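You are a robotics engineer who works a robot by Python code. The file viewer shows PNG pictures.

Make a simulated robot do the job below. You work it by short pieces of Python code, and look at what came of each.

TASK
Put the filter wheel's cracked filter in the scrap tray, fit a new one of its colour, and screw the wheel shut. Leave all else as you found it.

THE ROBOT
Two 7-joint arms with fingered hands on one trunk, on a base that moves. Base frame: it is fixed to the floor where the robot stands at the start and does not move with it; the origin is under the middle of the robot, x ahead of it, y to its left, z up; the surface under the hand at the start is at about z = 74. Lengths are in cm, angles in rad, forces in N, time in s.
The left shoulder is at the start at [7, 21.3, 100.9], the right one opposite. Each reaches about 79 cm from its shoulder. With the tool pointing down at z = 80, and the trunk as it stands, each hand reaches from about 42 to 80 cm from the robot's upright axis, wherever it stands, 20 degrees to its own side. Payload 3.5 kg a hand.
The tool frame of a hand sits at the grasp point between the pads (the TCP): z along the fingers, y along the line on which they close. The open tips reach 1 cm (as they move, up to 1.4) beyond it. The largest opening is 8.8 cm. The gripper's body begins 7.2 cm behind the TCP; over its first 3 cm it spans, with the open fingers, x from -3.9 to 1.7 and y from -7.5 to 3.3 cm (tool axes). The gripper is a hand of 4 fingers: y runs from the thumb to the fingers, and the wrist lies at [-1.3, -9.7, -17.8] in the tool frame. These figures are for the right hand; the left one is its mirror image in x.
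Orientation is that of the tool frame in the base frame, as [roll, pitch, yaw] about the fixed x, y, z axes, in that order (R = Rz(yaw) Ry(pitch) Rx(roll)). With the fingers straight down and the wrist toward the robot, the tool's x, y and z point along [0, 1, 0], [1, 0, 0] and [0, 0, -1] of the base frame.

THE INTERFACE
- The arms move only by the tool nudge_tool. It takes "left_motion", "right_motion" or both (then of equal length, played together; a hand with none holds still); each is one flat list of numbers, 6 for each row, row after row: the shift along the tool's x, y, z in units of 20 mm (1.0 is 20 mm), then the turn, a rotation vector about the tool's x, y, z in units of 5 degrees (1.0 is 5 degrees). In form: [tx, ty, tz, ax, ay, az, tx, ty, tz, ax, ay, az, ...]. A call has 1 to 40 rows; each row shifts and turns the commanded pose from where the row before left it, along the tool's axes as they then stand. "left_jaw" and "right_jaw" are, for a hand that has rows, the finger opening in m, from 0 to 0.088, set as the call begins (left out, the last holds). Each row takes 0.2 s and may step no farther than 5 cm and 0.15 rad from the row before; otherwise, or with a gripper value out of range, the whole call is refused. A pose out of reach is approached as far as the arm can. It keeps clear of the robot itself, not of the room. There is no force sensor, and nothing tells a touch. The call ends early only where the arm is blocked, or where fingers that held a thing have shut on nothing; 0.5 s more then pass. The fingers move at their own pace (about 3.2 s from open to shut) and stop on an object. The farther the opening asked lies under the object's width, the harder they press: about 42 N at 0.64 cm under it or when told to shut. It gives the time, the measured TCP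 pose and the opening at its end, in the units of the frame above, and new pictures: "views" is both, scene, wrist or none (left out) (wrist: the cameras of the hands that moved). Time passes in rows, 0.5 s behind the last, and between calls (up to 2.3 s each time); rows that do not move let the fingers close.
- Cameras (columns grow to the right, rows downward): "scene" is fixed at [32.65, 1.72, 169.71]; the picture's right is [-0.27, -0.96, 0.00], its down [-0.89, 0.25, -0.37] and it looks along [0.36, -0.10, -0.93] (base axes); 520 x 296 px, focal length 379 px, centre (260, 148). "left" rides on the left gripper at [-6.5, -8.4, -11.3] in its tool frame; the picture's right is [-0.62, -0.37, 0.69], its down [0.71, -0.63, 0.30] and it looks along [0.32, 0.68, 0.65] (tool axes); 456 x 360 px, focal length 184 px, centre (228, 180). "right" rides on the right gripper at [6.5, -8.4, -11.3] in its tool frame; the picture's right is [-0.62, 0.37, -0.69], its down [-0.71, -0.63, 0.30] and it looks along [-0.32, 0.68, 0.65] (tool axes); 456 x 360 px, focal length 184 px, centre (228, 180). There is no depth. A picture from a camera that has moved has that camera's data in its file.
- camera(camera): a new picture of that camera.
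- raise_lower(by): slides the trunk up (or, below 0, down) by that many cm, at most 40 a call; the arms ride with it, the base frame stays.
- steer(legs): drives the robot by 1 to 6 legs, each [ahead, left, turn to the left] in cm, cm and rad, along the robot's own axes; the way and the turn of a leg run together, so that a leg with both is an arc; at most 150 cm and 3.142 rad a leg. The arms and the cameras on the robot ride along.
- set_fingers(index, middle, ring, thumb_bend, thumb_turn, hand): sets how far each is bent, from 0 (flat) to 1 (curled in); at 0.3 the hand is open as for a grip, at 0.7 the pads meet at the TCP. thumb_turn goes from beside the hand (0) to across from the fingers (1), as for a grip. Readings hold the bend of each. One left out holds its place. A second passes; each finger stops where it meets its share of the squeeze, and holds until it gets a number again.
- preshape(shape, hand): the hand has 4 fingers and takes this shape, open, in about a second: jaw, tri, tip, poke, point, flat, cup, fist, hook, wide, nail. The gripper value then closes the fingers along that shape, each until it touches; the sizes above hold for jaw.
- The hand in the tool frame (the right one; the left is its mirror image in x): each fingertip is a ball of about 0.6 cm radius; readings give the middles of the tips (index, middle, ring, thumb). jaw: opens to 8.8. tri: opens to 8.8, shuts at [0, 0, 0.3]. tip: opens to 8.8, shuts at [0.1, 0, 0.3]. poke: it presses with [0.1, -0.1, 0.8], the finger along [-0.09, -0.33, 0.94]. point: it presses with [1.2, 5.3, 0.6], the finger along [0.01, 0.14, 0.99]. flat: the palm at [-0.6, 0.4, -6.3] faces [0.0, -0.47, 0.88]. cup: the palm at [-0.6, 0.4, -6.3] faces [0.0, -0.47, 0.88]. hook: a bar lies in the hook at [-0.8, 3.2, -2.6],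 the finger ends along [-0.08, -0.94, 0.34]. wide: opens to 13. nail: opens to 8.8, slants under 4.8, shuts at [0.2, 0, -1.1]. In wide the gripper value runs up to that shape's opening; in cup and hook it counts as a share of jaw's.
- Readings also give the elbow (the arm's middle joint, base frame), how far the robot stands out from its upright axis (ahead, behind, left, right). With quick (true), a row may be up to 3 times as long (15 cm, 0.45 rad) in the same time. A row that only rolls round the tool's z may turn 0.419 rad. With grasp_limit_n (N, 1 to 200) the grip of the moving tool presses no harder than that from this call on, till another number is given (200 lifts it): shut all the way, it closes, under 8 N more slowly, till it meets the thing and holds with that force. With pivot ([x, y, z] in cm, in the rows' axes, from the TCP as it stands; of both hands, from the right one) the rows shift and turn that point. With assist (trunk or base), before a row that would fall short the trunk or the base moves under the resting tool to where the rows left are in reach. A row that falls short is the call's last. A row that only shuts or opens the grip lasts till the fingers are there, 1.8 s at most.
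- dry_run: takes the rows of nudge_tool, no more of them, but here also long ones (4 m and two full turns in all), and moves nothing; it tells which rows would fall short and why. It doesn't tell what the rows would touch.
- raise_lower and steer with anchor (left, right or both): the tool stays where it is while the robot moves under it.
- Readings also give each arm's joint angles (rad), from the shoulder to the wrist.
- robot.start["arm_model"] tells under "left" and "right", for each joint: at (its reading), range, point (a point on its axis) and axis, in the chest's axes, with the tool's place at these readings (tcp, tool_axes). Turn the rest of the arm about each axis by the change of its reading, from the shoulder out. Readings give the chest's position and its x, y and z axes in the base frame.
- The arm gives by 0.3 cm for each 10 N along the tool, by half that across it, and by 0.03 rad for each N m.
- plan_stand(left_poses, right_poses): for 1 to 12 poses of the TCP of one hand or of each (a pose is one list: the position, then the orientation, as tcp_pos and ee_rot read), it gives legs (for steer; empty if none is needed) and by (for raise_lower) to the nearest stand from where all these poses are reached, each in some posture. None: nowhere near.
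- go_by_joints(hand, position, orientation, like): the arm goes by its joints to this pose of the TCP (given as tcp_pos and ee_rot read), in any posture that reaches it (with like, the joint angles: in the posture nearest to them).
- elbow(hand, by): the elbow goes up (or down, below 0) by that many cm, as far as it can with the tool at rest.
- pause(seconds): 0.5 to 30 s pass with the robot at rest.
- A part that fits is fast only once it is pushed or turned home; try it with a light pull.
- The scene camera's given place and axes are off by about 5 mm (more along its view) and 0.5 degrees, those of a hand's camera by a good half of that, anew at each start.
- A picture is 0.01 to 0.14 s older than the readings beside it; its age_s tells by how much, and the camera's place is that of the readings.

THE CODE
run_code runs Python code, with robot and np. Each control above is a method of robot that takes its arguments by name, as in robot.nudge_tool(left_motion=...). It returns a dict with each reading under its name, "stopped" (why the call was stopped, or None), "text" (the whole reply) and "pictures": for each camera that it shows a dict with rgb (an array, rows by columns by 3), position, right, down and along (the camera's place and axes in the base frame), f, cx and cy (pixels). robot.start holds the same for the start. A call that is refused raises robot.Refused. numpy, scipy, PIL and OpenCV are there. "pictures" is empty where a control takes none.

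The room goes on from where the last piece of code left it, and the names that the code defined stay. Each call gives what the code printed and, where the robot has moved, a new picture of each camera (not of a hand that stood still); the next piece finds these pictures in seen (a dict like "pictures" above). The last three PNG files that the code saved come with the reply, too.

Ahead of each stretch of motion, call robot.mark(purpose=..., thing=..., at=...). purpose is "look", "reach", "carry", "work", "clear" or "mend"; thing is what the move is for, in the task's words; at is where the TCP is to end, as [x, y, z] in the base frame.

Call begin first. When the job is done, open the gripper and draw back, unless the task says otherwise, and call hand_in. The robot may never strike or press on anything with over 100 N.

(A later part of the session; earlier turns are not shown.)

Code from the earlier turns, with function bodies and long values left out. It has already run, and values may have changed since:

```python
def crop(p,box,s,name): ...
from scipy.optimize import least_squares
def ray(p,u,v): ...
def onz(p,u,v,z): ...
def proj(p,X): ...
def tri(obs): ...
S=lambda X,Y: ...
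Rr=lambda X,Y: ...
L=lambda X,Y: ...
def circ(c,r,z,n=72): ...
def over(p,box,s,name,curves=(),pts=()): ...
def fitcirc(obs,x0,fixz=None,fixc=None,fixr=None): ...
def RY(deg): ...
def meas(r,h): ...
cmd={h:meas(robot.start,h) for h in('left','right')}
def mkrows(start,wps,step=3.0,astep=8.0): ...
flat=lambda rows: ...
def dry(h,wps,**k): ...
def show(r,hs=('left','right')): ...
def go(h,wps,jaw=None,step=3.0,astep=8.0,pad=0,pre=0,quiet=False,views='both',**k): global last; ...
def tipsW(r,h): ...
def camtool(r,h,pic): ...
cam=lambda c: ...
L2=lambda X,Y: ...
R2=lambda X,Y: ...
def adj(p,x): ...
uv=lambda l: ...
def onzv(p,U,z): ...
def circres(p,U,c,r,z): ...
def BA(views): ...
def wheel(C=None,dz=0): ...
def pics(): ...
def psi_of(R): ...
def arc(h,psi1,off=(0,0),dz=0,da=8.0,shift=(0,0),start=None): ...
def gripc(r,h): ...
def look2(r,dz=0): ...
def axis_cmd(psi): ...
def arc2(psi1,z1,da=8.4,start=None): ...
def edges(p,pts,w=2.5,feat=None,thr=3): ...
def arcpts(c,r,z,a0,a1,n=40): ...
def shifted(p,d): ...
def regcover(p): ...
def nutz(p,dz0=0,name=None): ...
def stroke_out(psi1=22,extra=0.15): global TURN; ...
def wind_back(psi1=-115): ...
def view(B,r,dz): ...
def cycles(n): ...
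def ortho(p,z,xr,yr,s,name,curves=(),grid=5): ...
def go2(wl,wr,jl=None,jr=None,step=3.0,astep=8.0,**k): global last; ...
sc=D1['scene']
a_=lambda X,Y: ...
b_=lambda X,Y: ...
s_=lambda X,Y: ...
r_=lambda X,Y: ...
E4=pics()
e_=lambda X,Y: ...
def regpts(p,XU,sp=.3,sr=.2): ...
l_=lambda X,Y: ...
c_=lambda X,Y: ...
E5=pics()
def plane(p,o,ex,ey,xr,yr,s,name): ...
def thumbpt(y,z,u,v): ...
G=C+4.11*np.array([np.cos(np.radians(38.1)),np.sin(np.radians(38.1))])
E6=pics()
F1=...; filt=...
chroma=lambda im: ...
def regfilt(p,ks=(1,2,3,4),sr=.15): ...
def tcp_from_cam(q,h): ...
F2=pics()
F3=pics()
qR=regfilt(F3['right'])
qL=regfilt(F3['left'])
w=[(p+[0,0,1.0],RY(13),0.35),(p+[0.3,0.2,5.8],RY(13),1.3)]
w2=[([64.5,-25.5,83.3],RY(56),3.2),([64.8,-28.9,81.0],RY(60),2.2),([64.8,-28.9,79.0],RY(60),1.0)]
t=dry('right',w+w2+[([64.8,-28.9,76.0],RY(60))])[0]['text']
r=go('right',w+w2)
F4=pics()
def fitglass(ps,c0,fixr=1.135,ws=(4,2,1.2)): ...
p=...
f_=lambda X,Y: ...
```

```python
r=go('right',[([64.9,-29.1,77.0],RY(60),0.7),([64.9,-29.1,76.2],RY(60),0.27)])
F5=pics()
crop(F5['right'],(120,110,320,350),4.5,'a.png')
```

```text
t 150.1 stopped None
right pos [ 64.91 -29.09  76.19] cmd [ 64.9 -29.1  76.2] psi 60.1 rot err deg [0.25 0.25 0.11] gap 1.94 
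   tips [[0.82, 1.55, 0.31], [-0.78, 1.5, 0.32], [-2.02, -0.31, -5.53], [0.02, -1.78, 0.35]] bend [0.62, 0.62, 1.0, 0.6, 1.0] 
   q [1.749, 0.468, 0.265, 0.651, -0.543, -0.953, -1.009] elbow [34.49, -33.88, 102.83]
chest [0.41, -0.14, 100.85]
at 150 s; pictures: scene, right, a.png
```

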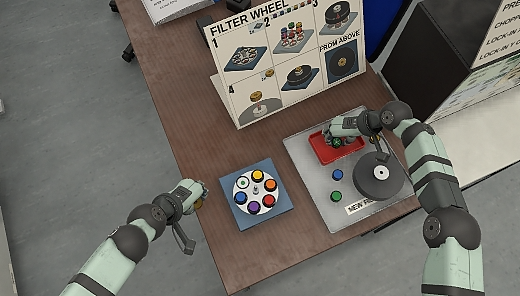

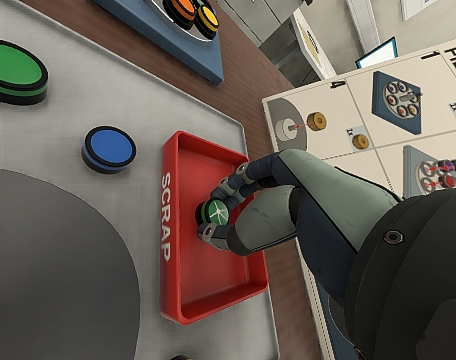

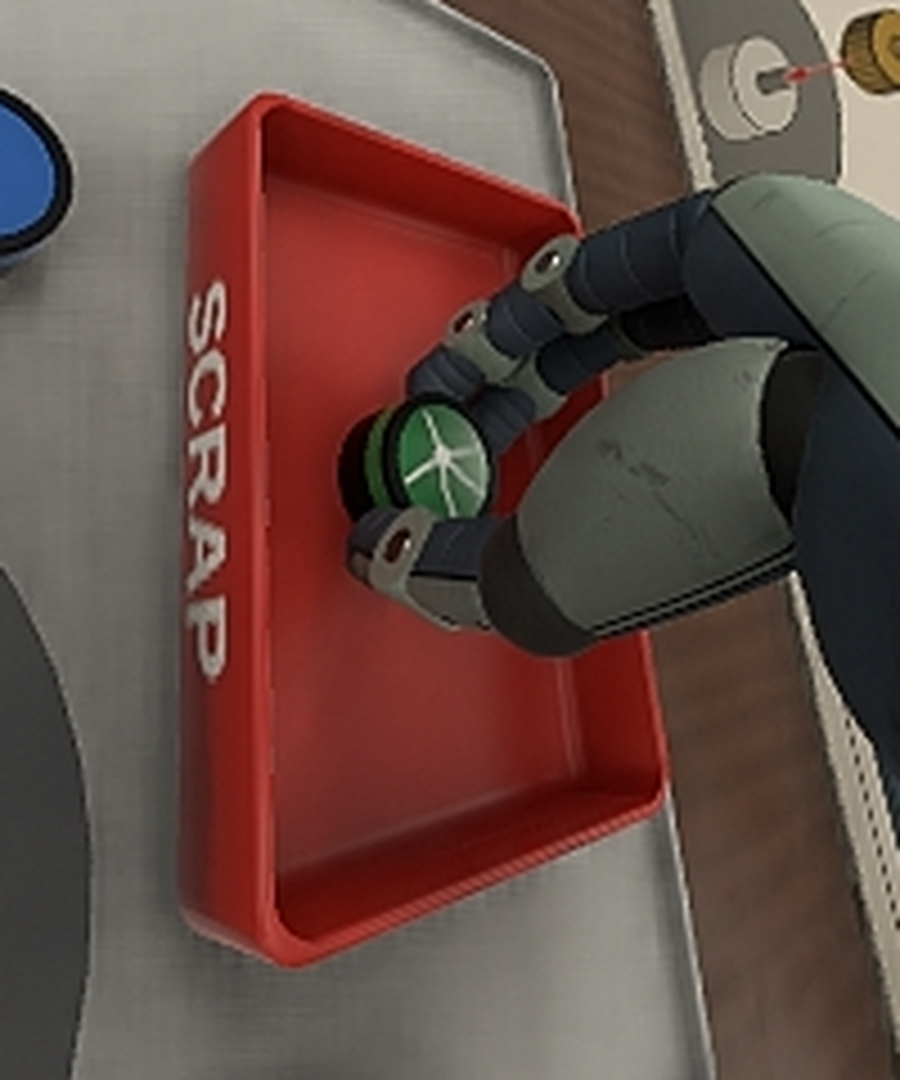

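```python
robot.mark(purpose='clear',thing='cracked filter',at=[64.9,-29.1,79.0])
r=go('right',[([64.9,-29.1,76.08],RY(60),0.03),([64.9,-29.1,79.0],RY(60),1.0)],jaw=3.8,quiet=True)
crop(r['pictures']['right'],(120,110,320,350),4,'c.png')
robot.mark(purpose='reach',thing='new green filter',at=[51.1,-24.1,75.9])
r=go('right',[([62,-28,80.5],RY(50),2.0),([52.2,-24.3,80],RY(16),2.5),([51.15,-24.05,77.8],RY(13),1.0)])
G1=pics();g=fitglass([G1['right']],[50.95,-24.02,75.85]);pt,Rt=tcp_from_cam(G1['right'],'right');print(g,pt.round(2),(Rt.T@(g-pt)).round(2))
for n,B in[('F1',F1),('F2',F2),('F3',F3)]:
    g_=fitglass([B['right']],[*G,77.89],ws=(2,1.2));pt,Rt=tcp_from_cam(B['right'],'right');print(n,g_,(Rt.T@(g_-pt)).round(2))
over(G1['right'],(140,150,290,300),7,'a.png',[circ(g,1.135,g[2]),circ(g,1.4,g[2]-1.4)])
```

```text
t 155.6 stopped None
right pos [ 50.97 -24.06  77.93] cmd [ 51.15 -24.05  77.8 ] psi 12.9 rot err deg [ 0.2  -0.11 -0.1 ] gap 3.76 
   tips [[0.77, 2.56, 0.4], [-0.78, 2.57, 0.27], [-2.05, -0.6, -4.56], [-0.05, -2.62, 0.27]] bend [0.52, 0.53, 0.95, 0.53, 1.0] 
   q [2.475, 0.304, -0.047, 2.056, -0.098, 0.188, -0.504] elbow [26.46, -30.2, 121.21]
chest [0.43, -0.0, 100.82]
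[ 50.99 -24.08  75.72] [ 51.06 -24.02  78.01] [-0.04 -0.09  2.29]
F1 [60.5  -1.89 77.86] [0.04 0.21 2.15]
F2 [60.64 -1.92 77.74] [ 0.12 -0.05  0.28]
F3 [60.89 -1.95 77.71] [-0.03  0.08  0.32]
at 156 s; pictures: scene, right, c.png, a.png
```

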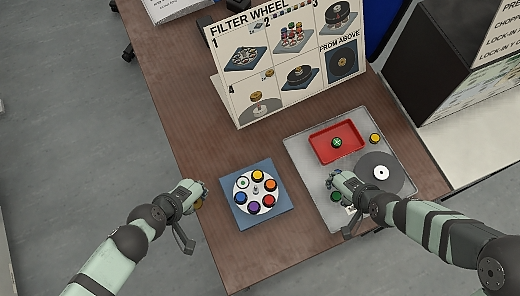

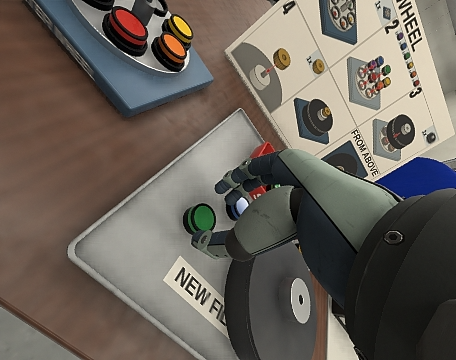

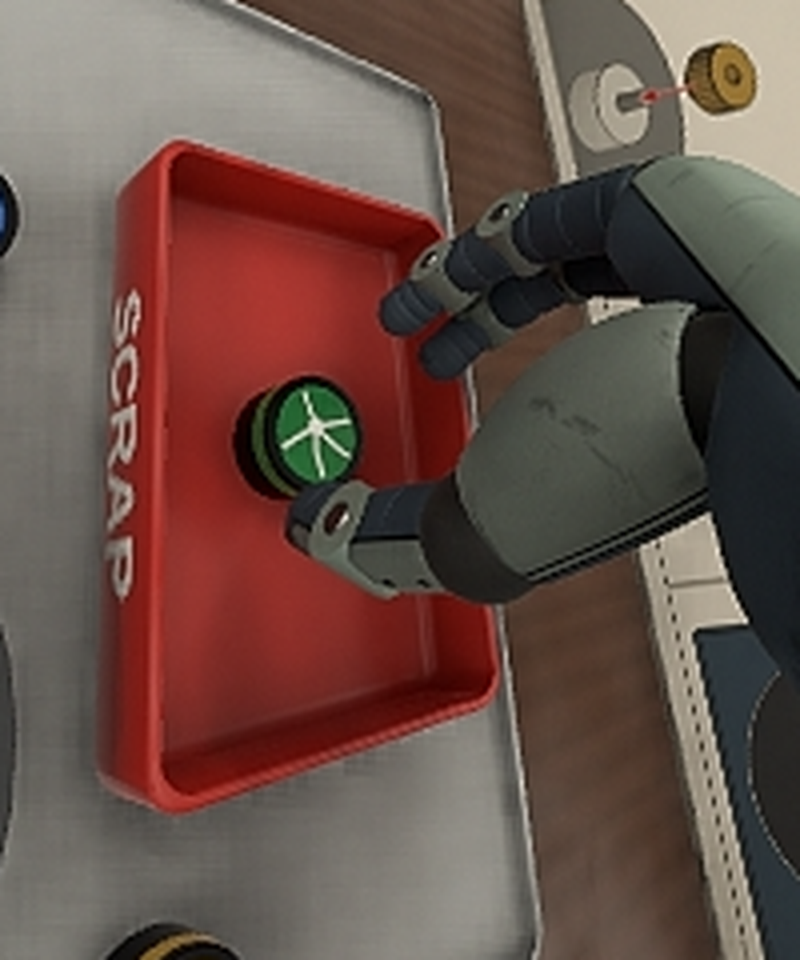

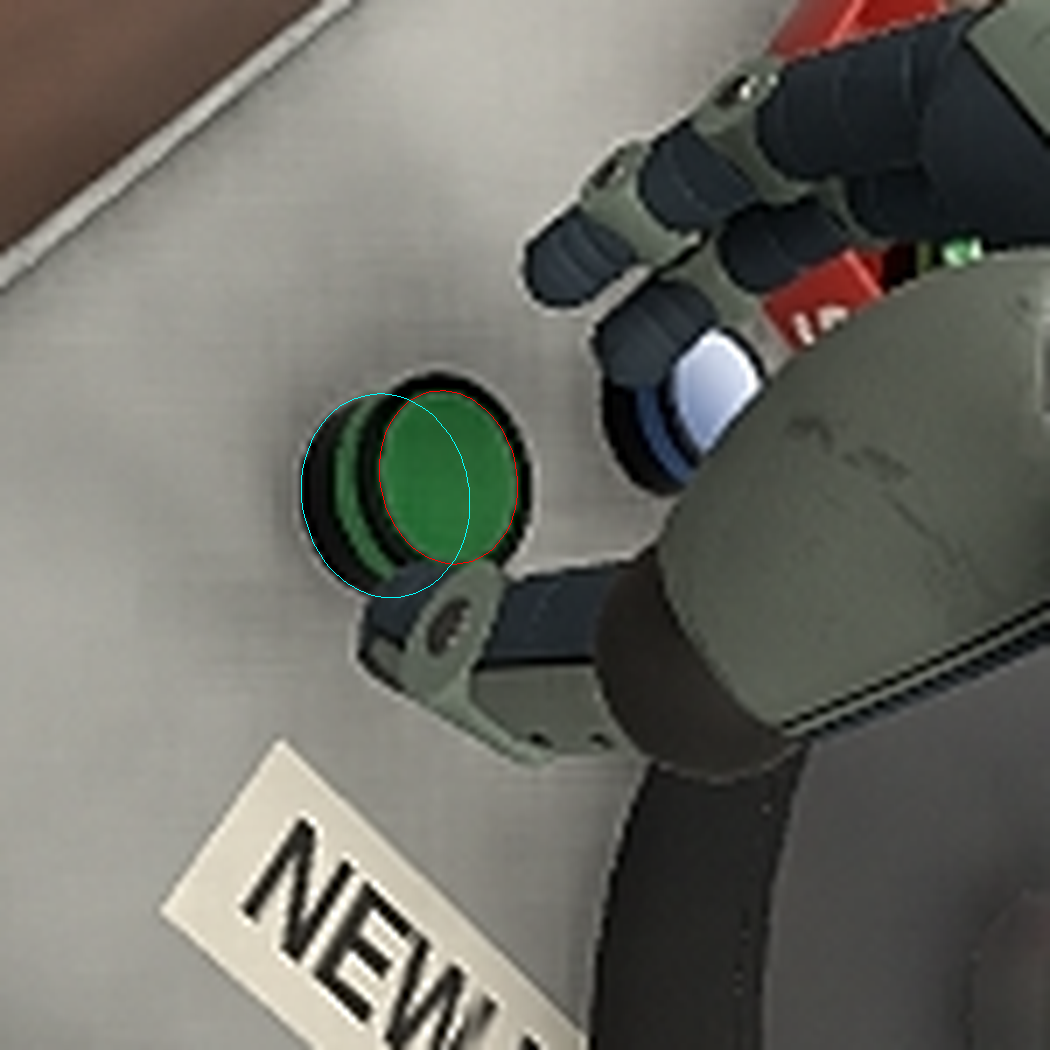

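```python
r=go('right',[([51.17,-24.15,75.75],RY(13),0.55)],quiet=True)
G2=pics();g=fitglass([G2['right']],[50.95,-24.02,75.8]);pt,Rt=tcp_from_cam(G2['right'],'right');e=Rt.T@(g-pt);print(g,pt.round(2),e.round(2))
if abs(e[0])<.35 and abs(e[1])<.4 and -0.15<e[2]<.45:
    r=go('right',[],jaw=0,pad=1,grasp_limit_n=10);print(gripc(r,'right'))
G3=pics();g=fitglass([G3['right']],g,ws=(2,1.2));pt,Rt=tcp_from_cam(G3['right'],'right');print(g,(Rt.T@(g-pt)).round(2))
over(G3['right'],(160,160,270,270),9,'a.png',[circ(g,1.135,g[2]),circ(g,1.4,g[2]-1.4)])
```

```text
[ 51.13 -24.16  75.55] [ 51.37 -24.32  75.81] [ 0.21 -0.2   0.26]
t 159.1 stopped None
right pos [ 51.16 -24.21  75.78] cmd [ 51.17 -24.15  75.75] psi 13.1 rot err deg [0.1  0.06 0.13] gap 1.95 
   tips [[0.74, 1.51, 0.47], [-0.73, 1.3, 0.33], [-2.12, -0.62, -4.96], [-0.07, -1.95, 0.29]] bend [0.61, 0.63, 0.98, 0.6, 1.0] 
   q [2.402, 0.316, -0.044, 2.026, -0.119, 0.227, -0.529] elbow [28.24, -30.72, 119.69]
chest [0.43, 0.01, 100.82]
(array([ 0.23, -0.2 ]), 1.78)
[ 51.12 -24.08  75.59] [ 0.26 -0.19  0.17]
at 159 s; pictures: scene, right, a.png
```

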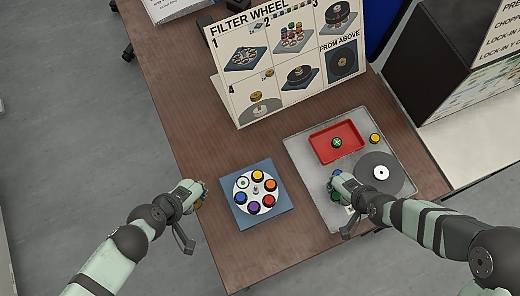

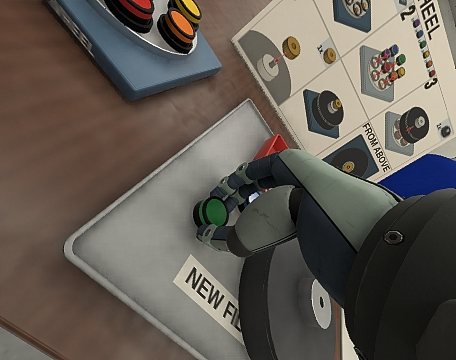

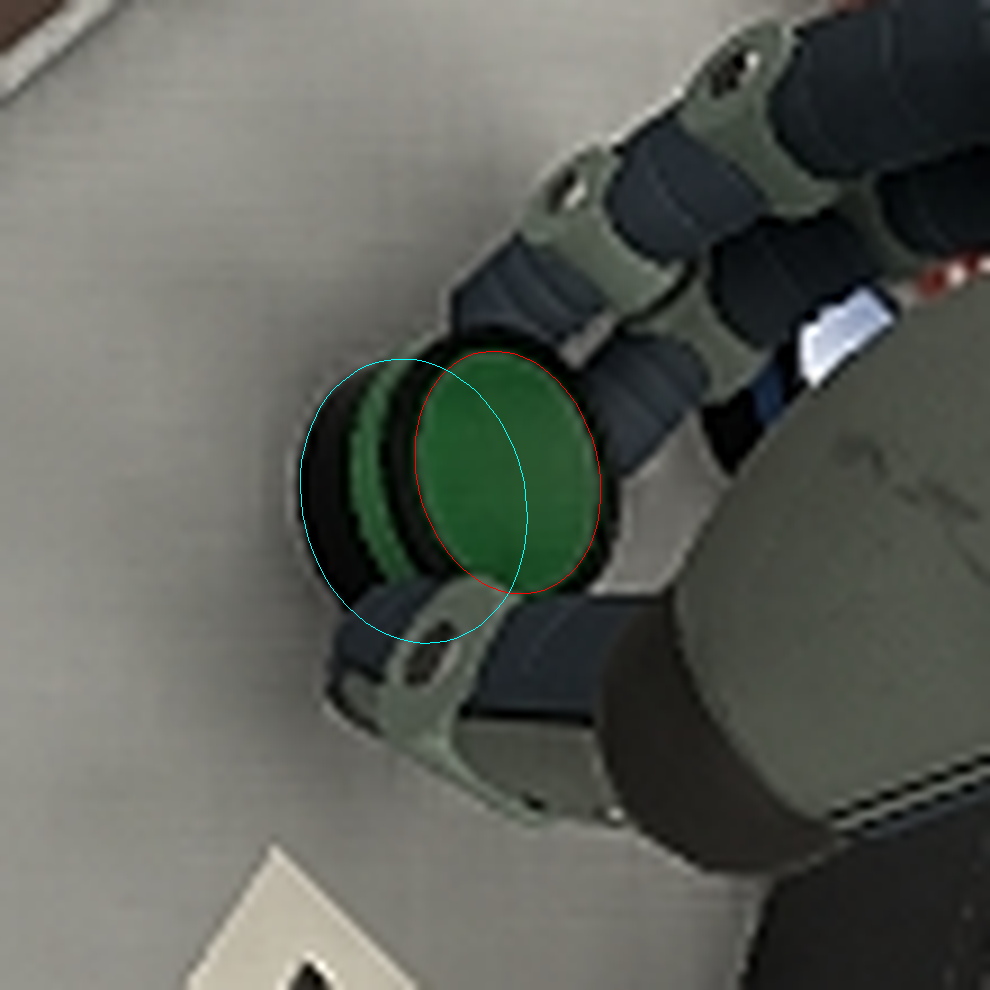

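```python
robot.mark(purpose='carry',thing='new green filter',at=[60.7,-2.0,77.9])
w=[([51.17,-24.15,77.4],RY(13),0.8),([52.5,-21.5,81.5],RY(13),2.3),([56,-14,84.2],RY(12),3.0),([60.6,-4.5,84.2],RY(11),3.0),([60.78,-2.03,82.8],RY(11),1.5),([60.78,-2.03,79.0],RY(11),0.8)]
r=go('right',w)
def held(B,c0):
    qR=regfilt(B['right']);qL=regfilt(B['left']);g=fitglass([qR,qL],c0,ws=(3,1.5,1.0));pt,Rt=tcp_from_cam(qR,'right')
    print('filter',g,'minus socket',(g-np.r_[G,77.89]).round(2),'in tool',(Rt.T@(g-pt)).round(2),'tcp',pt.round(2))
    cv=[circ(g,1.135,g[2]),circ(g,1.4,g[2]-1.4),circ(G,1.68,76.85)]
    over(qR,(160,165,270,275),9,'a.png',cv);over(qL,(220,85,300,155),13,'b.png',cv);return g,qR,qL
G4=pics();g,qR,qL=held(G4,[*G,79.05])
```

```text
t 163.7 stopped None
right pos [60.54 -2.12 79.09] cmd [60.78 -2.03 79.  ] psi 11.0 rot err deg [-0.22 -0.08 -0.04] gap 1.93 
   tips [[0.74, 1.51, 0.47], [-0.73, 1.3, 0.33], [-2.11, -0.35, -5.45], [0.04, -1.97, 0.31]] bend [0.61, 0.63, 1.0, 0.58, 1.0] 
   q [2.255, -0.223, 0.323, 1.497, 0.202, -0.087, 0.058] elbow [30.65, -13.72, 116.87]
chest [0.37, 0.1, 100.91]
regfilt [-0.06 -0.04  0.03  0.07 -0.13 -0.11  1.13] rms px 0.19
regfilt [ 0.03  0.06 -0.1   0.11 -0.06 -0.07  1.13] rms px 0.15
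filter [60.43 -1.78 79.  ] minus socket [-0.05  0.1   1.11] in tool [ 0.37 -0.23  0.15] tcp [60.72 -2.1  79.15]
at 164 s; pictures: scene, right, a.png, b.png
```

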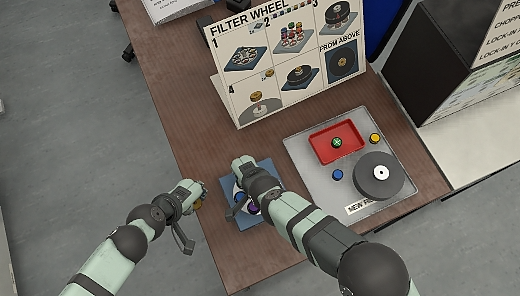

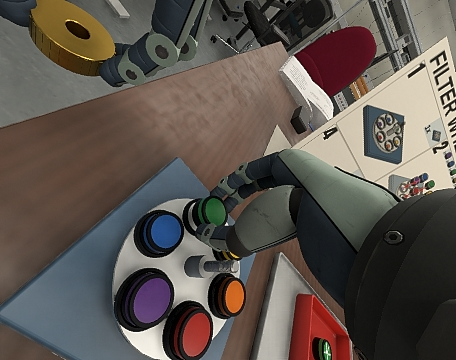

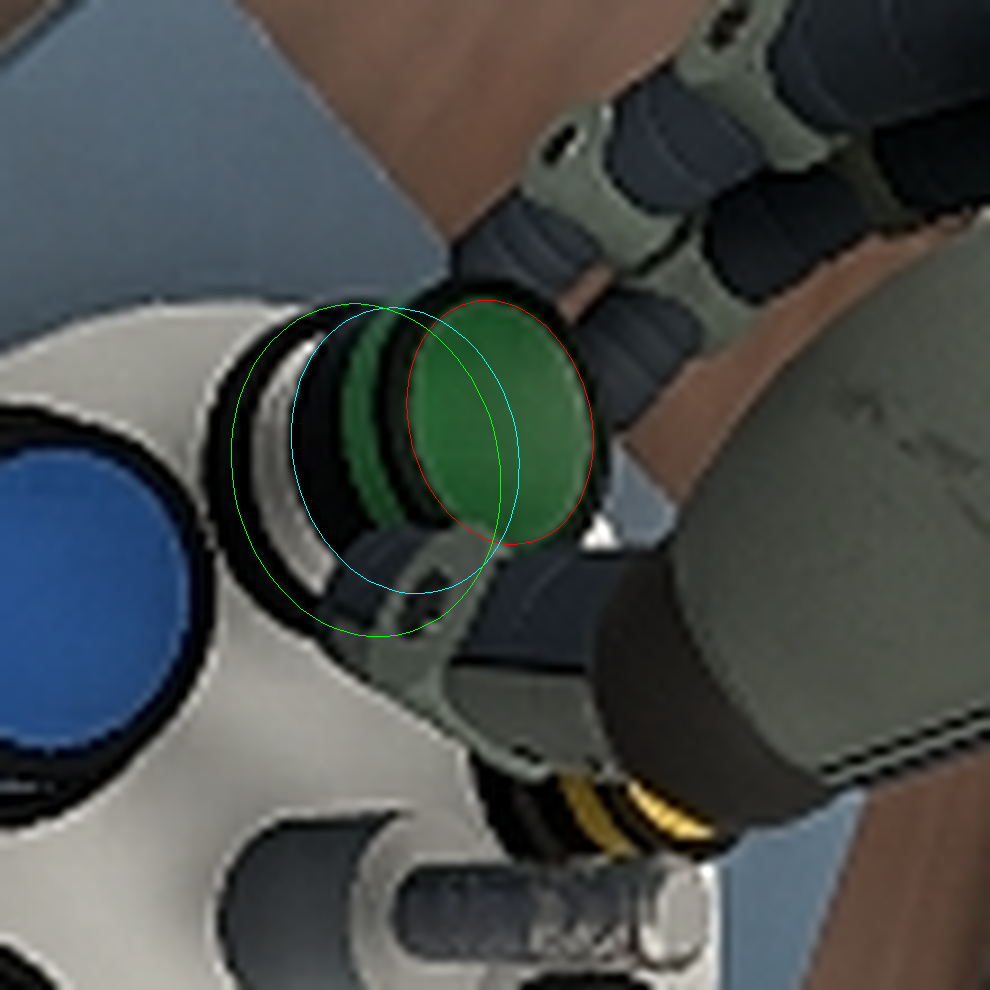

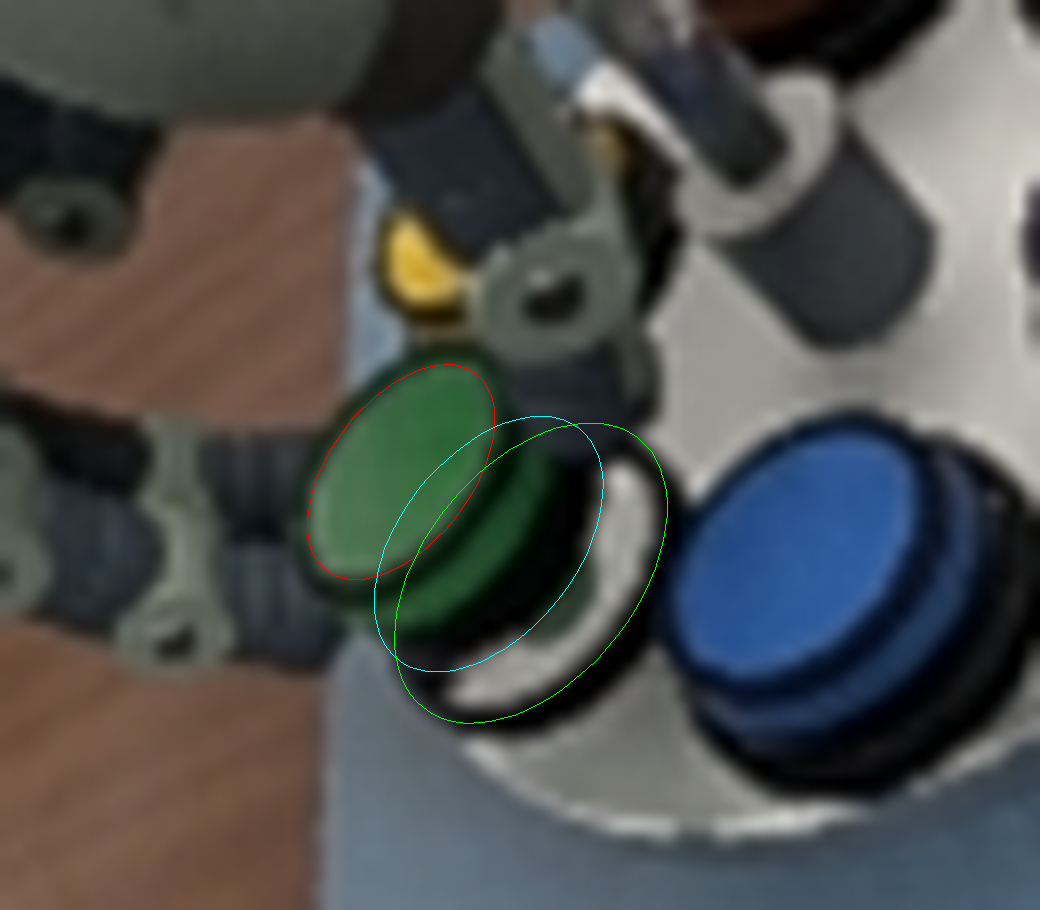

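```python
p=cmd['right'][0]
r=go('right',[(p+[0.05,-0.10,-0.55],RY(11),0.3)],quiet=True)
G5=pics();g,qR,qL=held(G5,[*G,78.45]);e=g-np.r_[G,77.89]
if np.linalg.norm(e[:2])<0.09:
    p=cmd['right'][0]
    r=go('right',[(p+[-e[0]*.7,-e[1]*.7,-0.12],RY(11),0.2),(p+[-e[0]*.7,-e[1]*.7,-e[2]-0.1],RY(11),0.15)])
    G6=pics();g,qR,qL=held(G6,[*G,77.95])
```

```text
regfilt [-0.03  0.07 -0.01  0.05 -0.02 -0.08  1.13] rms px 0.18
regfilt [ 0.02  0.05 -0.1   0.1  -0.06 -0.07  1.14] rms px 0.15
filter [60.5  -1.79 78.44] minus socket [0.02 0.09 0.55] in tool [ 0.36 -0.22  0.16] tcp [60.79 -2.1  78.6 ]
at 164 s; pictures: scene, right, a.png, b.png
```

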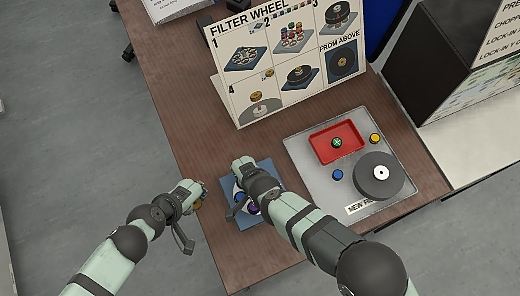

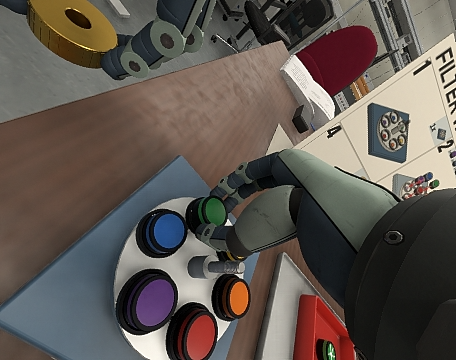

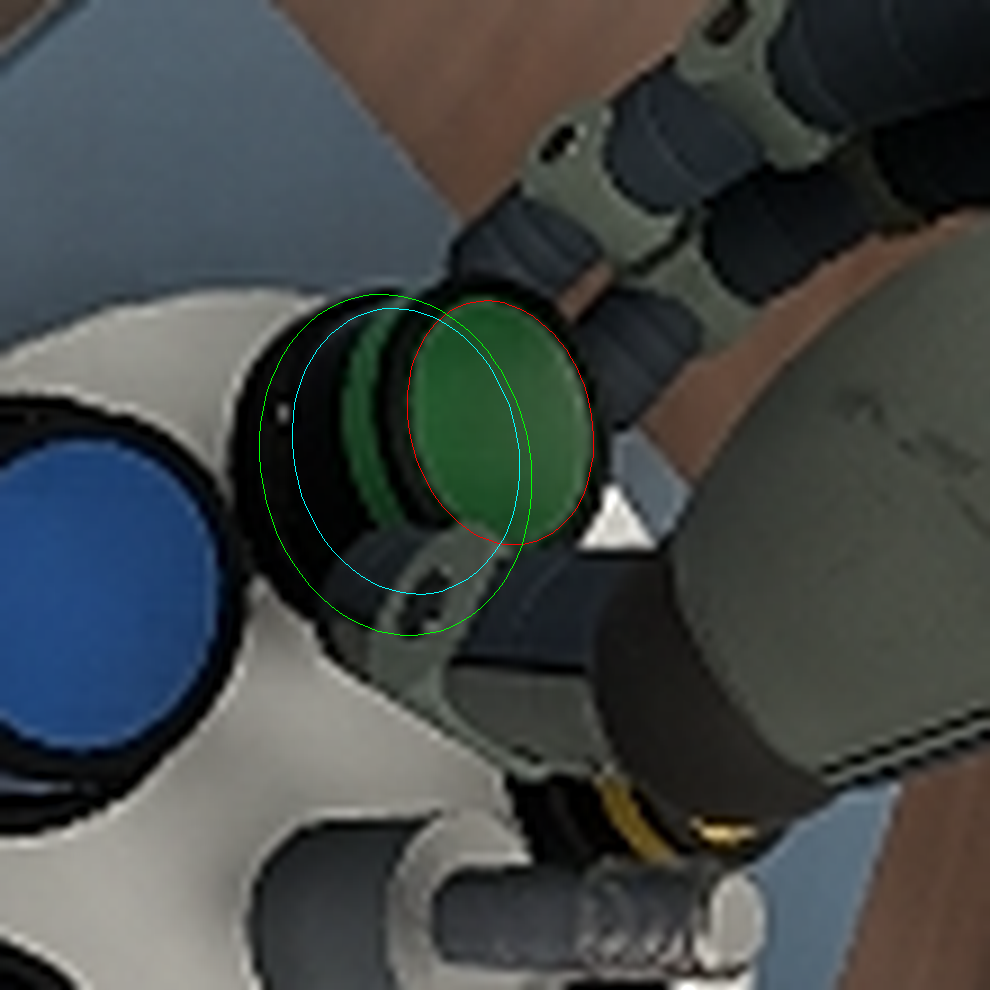

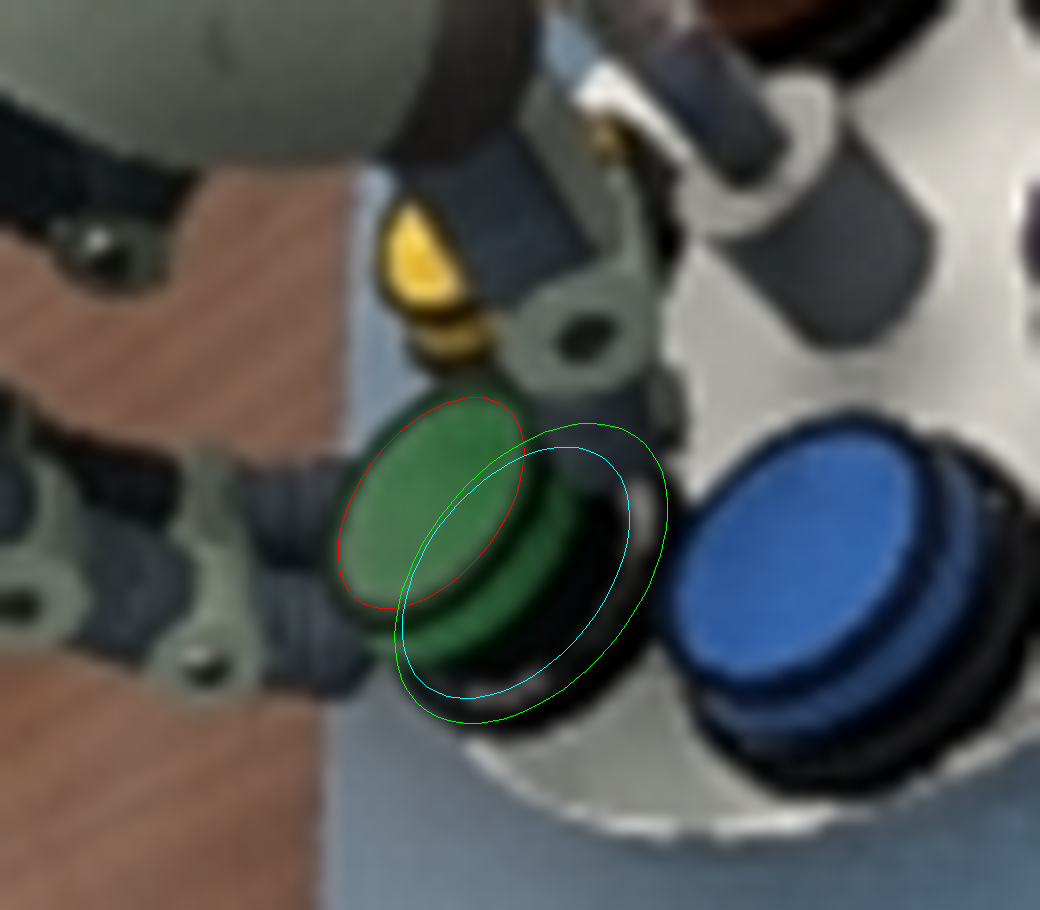

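```python
p=cmd['right'][0]
r=go('right',[(p+[-0.02,-0.09,-0.05],RY(11),0.06),(p+[-0.02,-0.09,-0.68],RY(11),0.15)])
G6=pics();g,qR,qL=held(G6,[*G,77.95])
```

```text
t 166.2 stopped None
right pos [60.76 -2.21 78.09] cmd [60.81 -2.22 77.77] psi 11.0 rot err deg [-0.19 -0.25 -0.04] gap 1.89 
   tips [[0.74, 1.51, 0.47], [-0.66, 1.3, 0.24], [-2.11, -0.35, -5.45], [-0.05, -2.0, 0.29]] bend [0.62, 0.64, 1.0, 0.59, 1.0] 
   q [2.224, -0.227, 0.314, 1.485, 0.201, -0.066, 0.054] elbow [31.3, -13.78, 116.17]
chest [0.26, 0.09, 101.04]
regfilt [ 0.03  0.03 -0.04  0.07 -0.02 -0.11  1.13] rms px 0.22
regfilt [ 0.03  0.04 -0.09  0.11 -0.04 -0.07  1.13] rms px 0.15
filter [60.49 -1.83 78.01] minus socket [0.01 0.05 0.12] in tool [ 0.41 -0.32  0.07] tcp [60.88 -2.17 78.08]
at 166 s; pictures: scene, right, a.png, b.png
```

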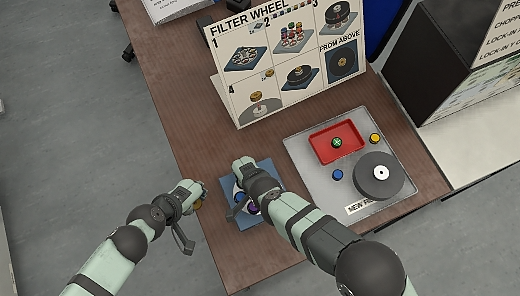

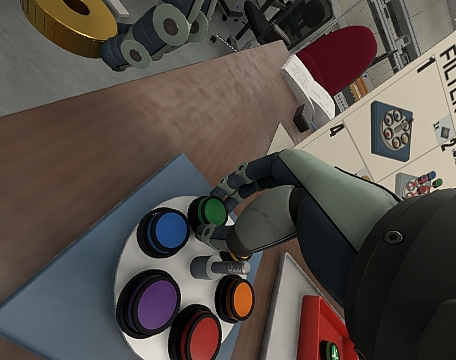

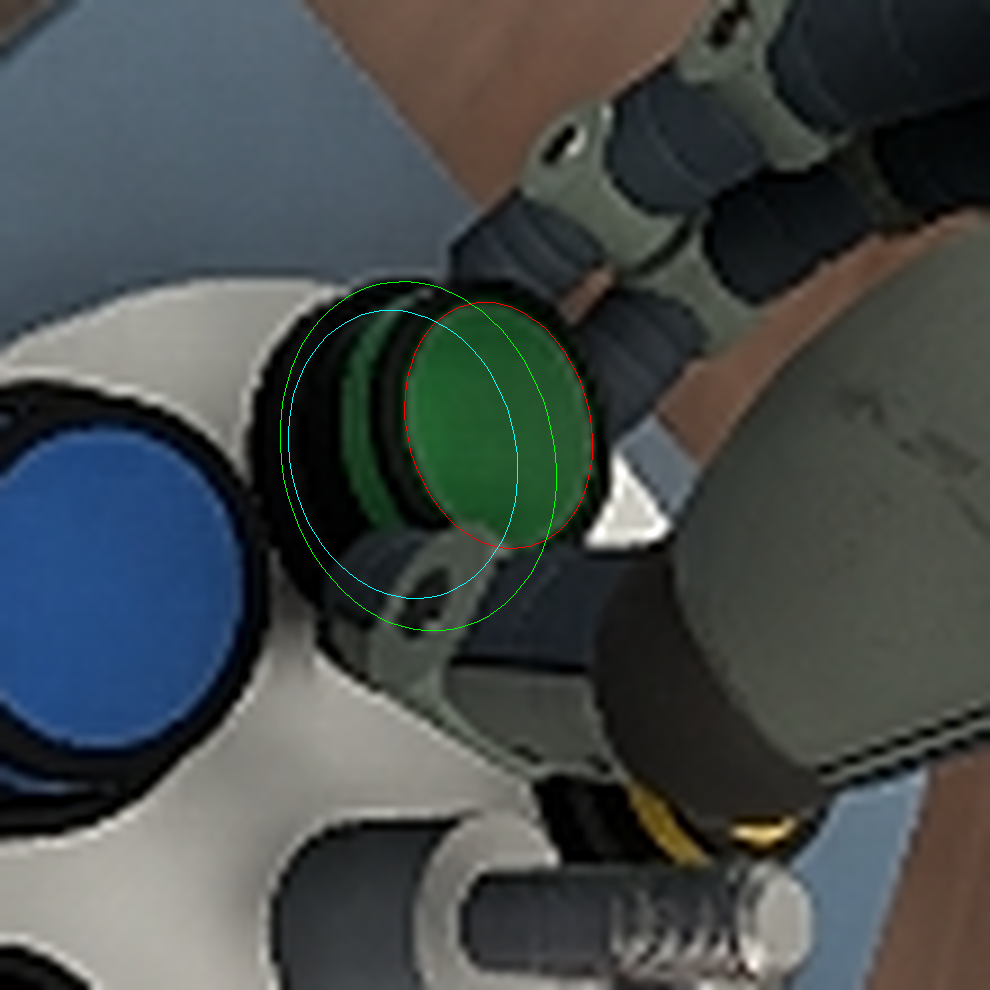

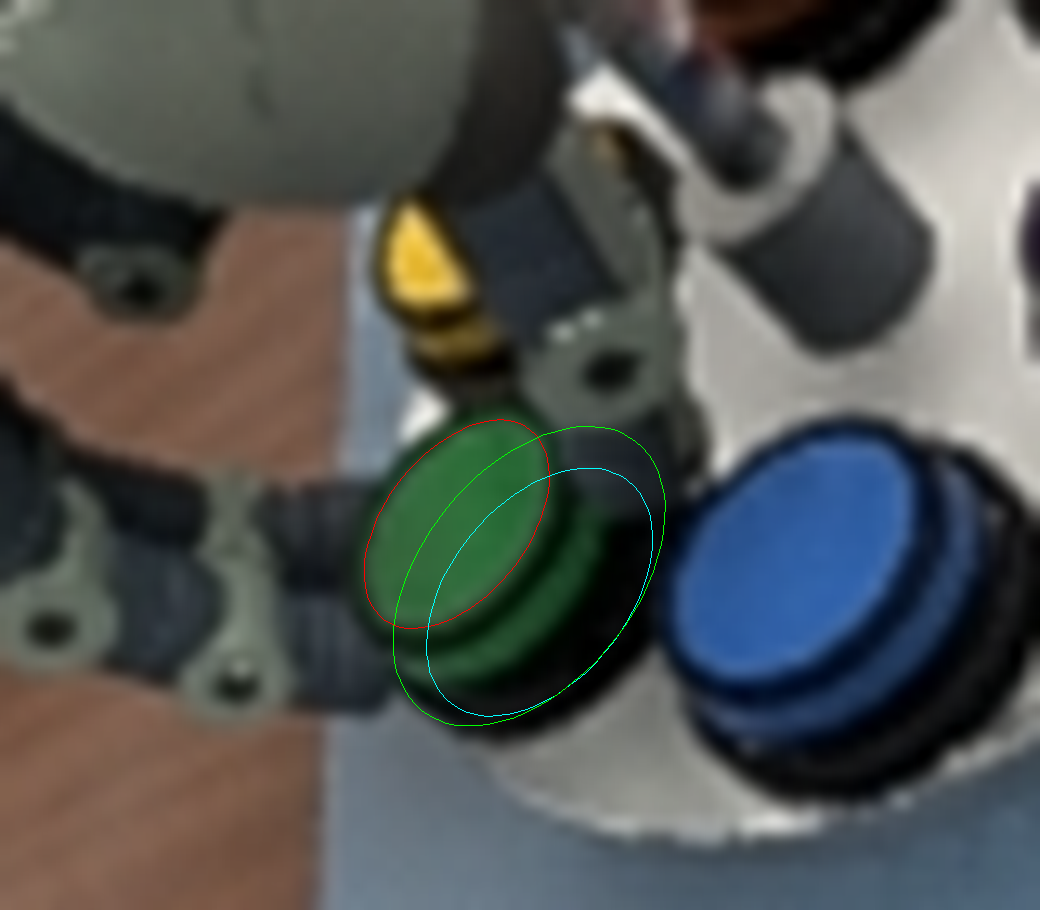

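```python
for B in(F1,F2,F3): held(B,[*G,77.9])
G6b=pics();held(G6b,[*G,78.0]);
```

```text
regfilt [ 0.02  0.03  0.02  0.07 -0.08 -0.11  1.13] rms px 0.17
regfilt [ 0.09  0.11 -0.17  0.13 -0.04 -0.08  1.13] rms px 0.15
filter [60.47 -1.89 77.89] minus socket [-0.01 -0.01  0.  ] in tool [0.06 0.17 2.1 ] tcp [60.32 -2.   79.99]
regfilt [-0.01  0.04 -0.04  0.02  0.02 -0.07  1.13] rms px 0.19
regfilt [ 0.08  0.13 -0.16  0.15 -0.01 -0.1   1.14] rms px 0.15
filter [60.5  -1.91 77.85] minus socket [ 0.02 -0.03 -0.04] in tool [ 0.17 -0.13  0.18] tcp [60.67 -2.05 78.03]
regfilt [-0.06  0.1  -0.03  0.06 -0.09 -0.05  1.13] rms px 0.21
regfilt [ 0.09  0.11 -0.17  0.14 -0.02 -0.11  1.13] rms px 0.15
filter [60.63 -1.92 77.82] minus socket [ 0.15 -0.04 -0.07] in tool [ 0.06 -0.06  0.15] tcp [60.7  -1.97 77.97]
regfilt [ 0.03  0.03 -0.04  0.07 -0.02 -0.1   1.13] rms px 0.22
regfilt [ 0.03  0.05 -0.09  0.13 -0.04 -0.08  1.13] rms px 0.16
filter [60.49 -1.83 78.01] minus socket [0.01 0.05 0.12] in tool [ 0.41 -0.32  0.07] tcp [60.88 -2.17 78.08]
at 166 s; pictures: a.png, b.png
```

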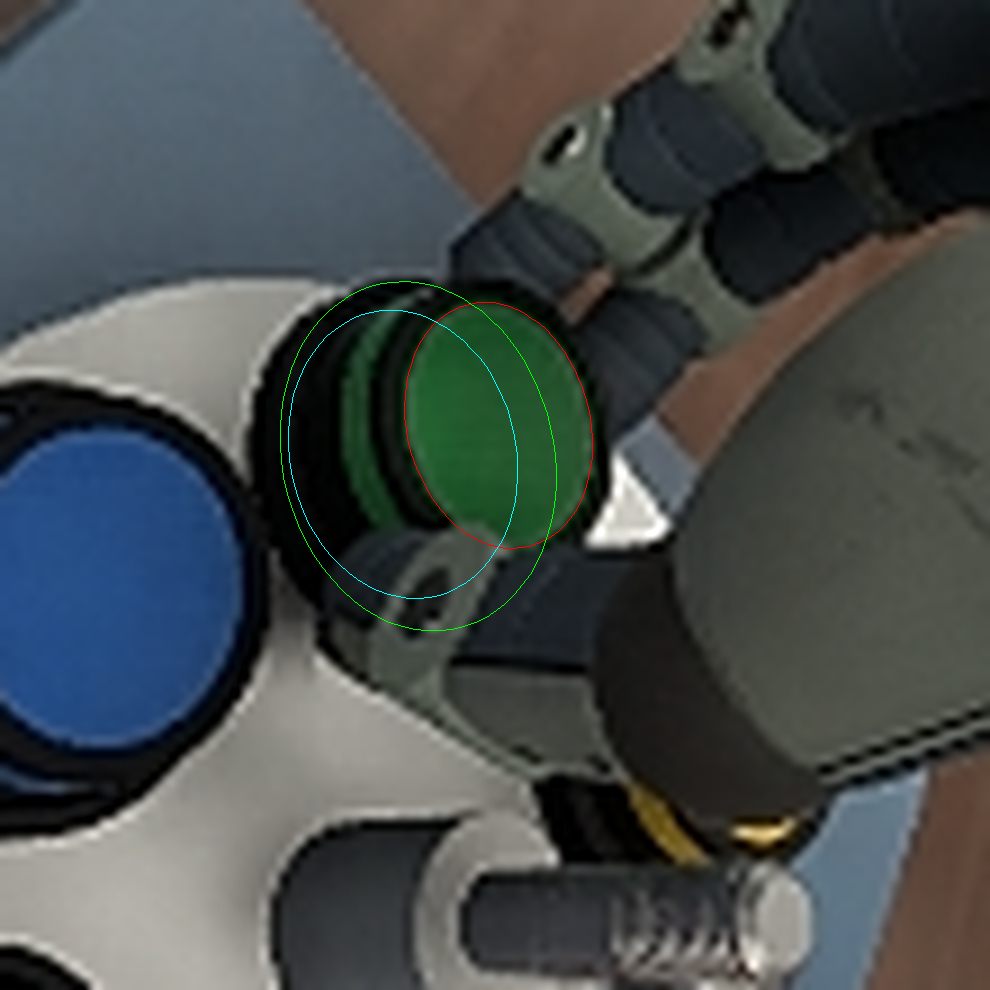

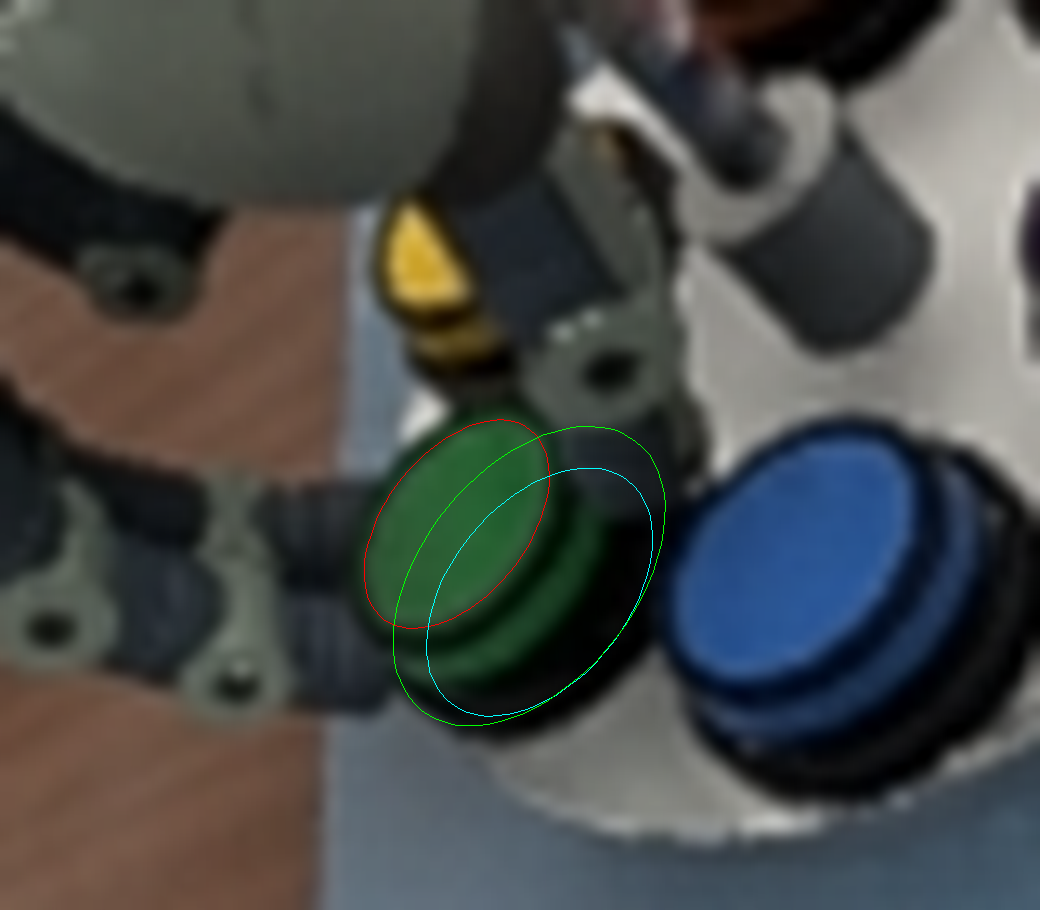

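```python
robot.mark(purpose='clear',thing='new green filter',at=[60.8,-2.0,80.0])
p=cmd['right'][0]
r=go('right',[(p+[0,0.1,0.25],RY(11),0.06),(p+[0,0.2,2.2],RY(11),0.7)],jaw=3.6)
G7=pics();g,qR,qL=held(G7,[*G,77.92])
```

```text
t 169.8 stopped None
right pos [60.75 -1.98 79.98] cmd [60.81 -2.02 79.97] psi 11.1 rot err deg [-0.2   0.11  0.07] gap 3.7 
   tips [[0.68, 2.45, 0.29], [-0.67, 2.33, 0.32], [-2.13, -0.61, -4.68], [0.0, -2.45, 0.1]] bend [0.53, 0.54, 0.95, 0.53, 1.0] 
   q [2.271, -0.22, 0.325, 1.496, 0.202, -0.108, 0.054] elbow [30.68, -13.8, 117.22]
chest [0.38, 0.15, 100.87]
regfilt [-0.04  0.04  0.06  0.06 -0.03 -0.13  1.13] rms px 0.18
regfilt [ 0.04  0.06 -0.08  0.14 -0.05 -0.05  1.13] rms px 0.15
filter [60.45 -1.85 77.88] minus socket [-0.03  0.03 -0.01] in tool [ 0.34 -0.33  2.12] tcp [60.84 -2.11 80.  ]
at 170 s; pictures: scene, right, a.png, b.png
```

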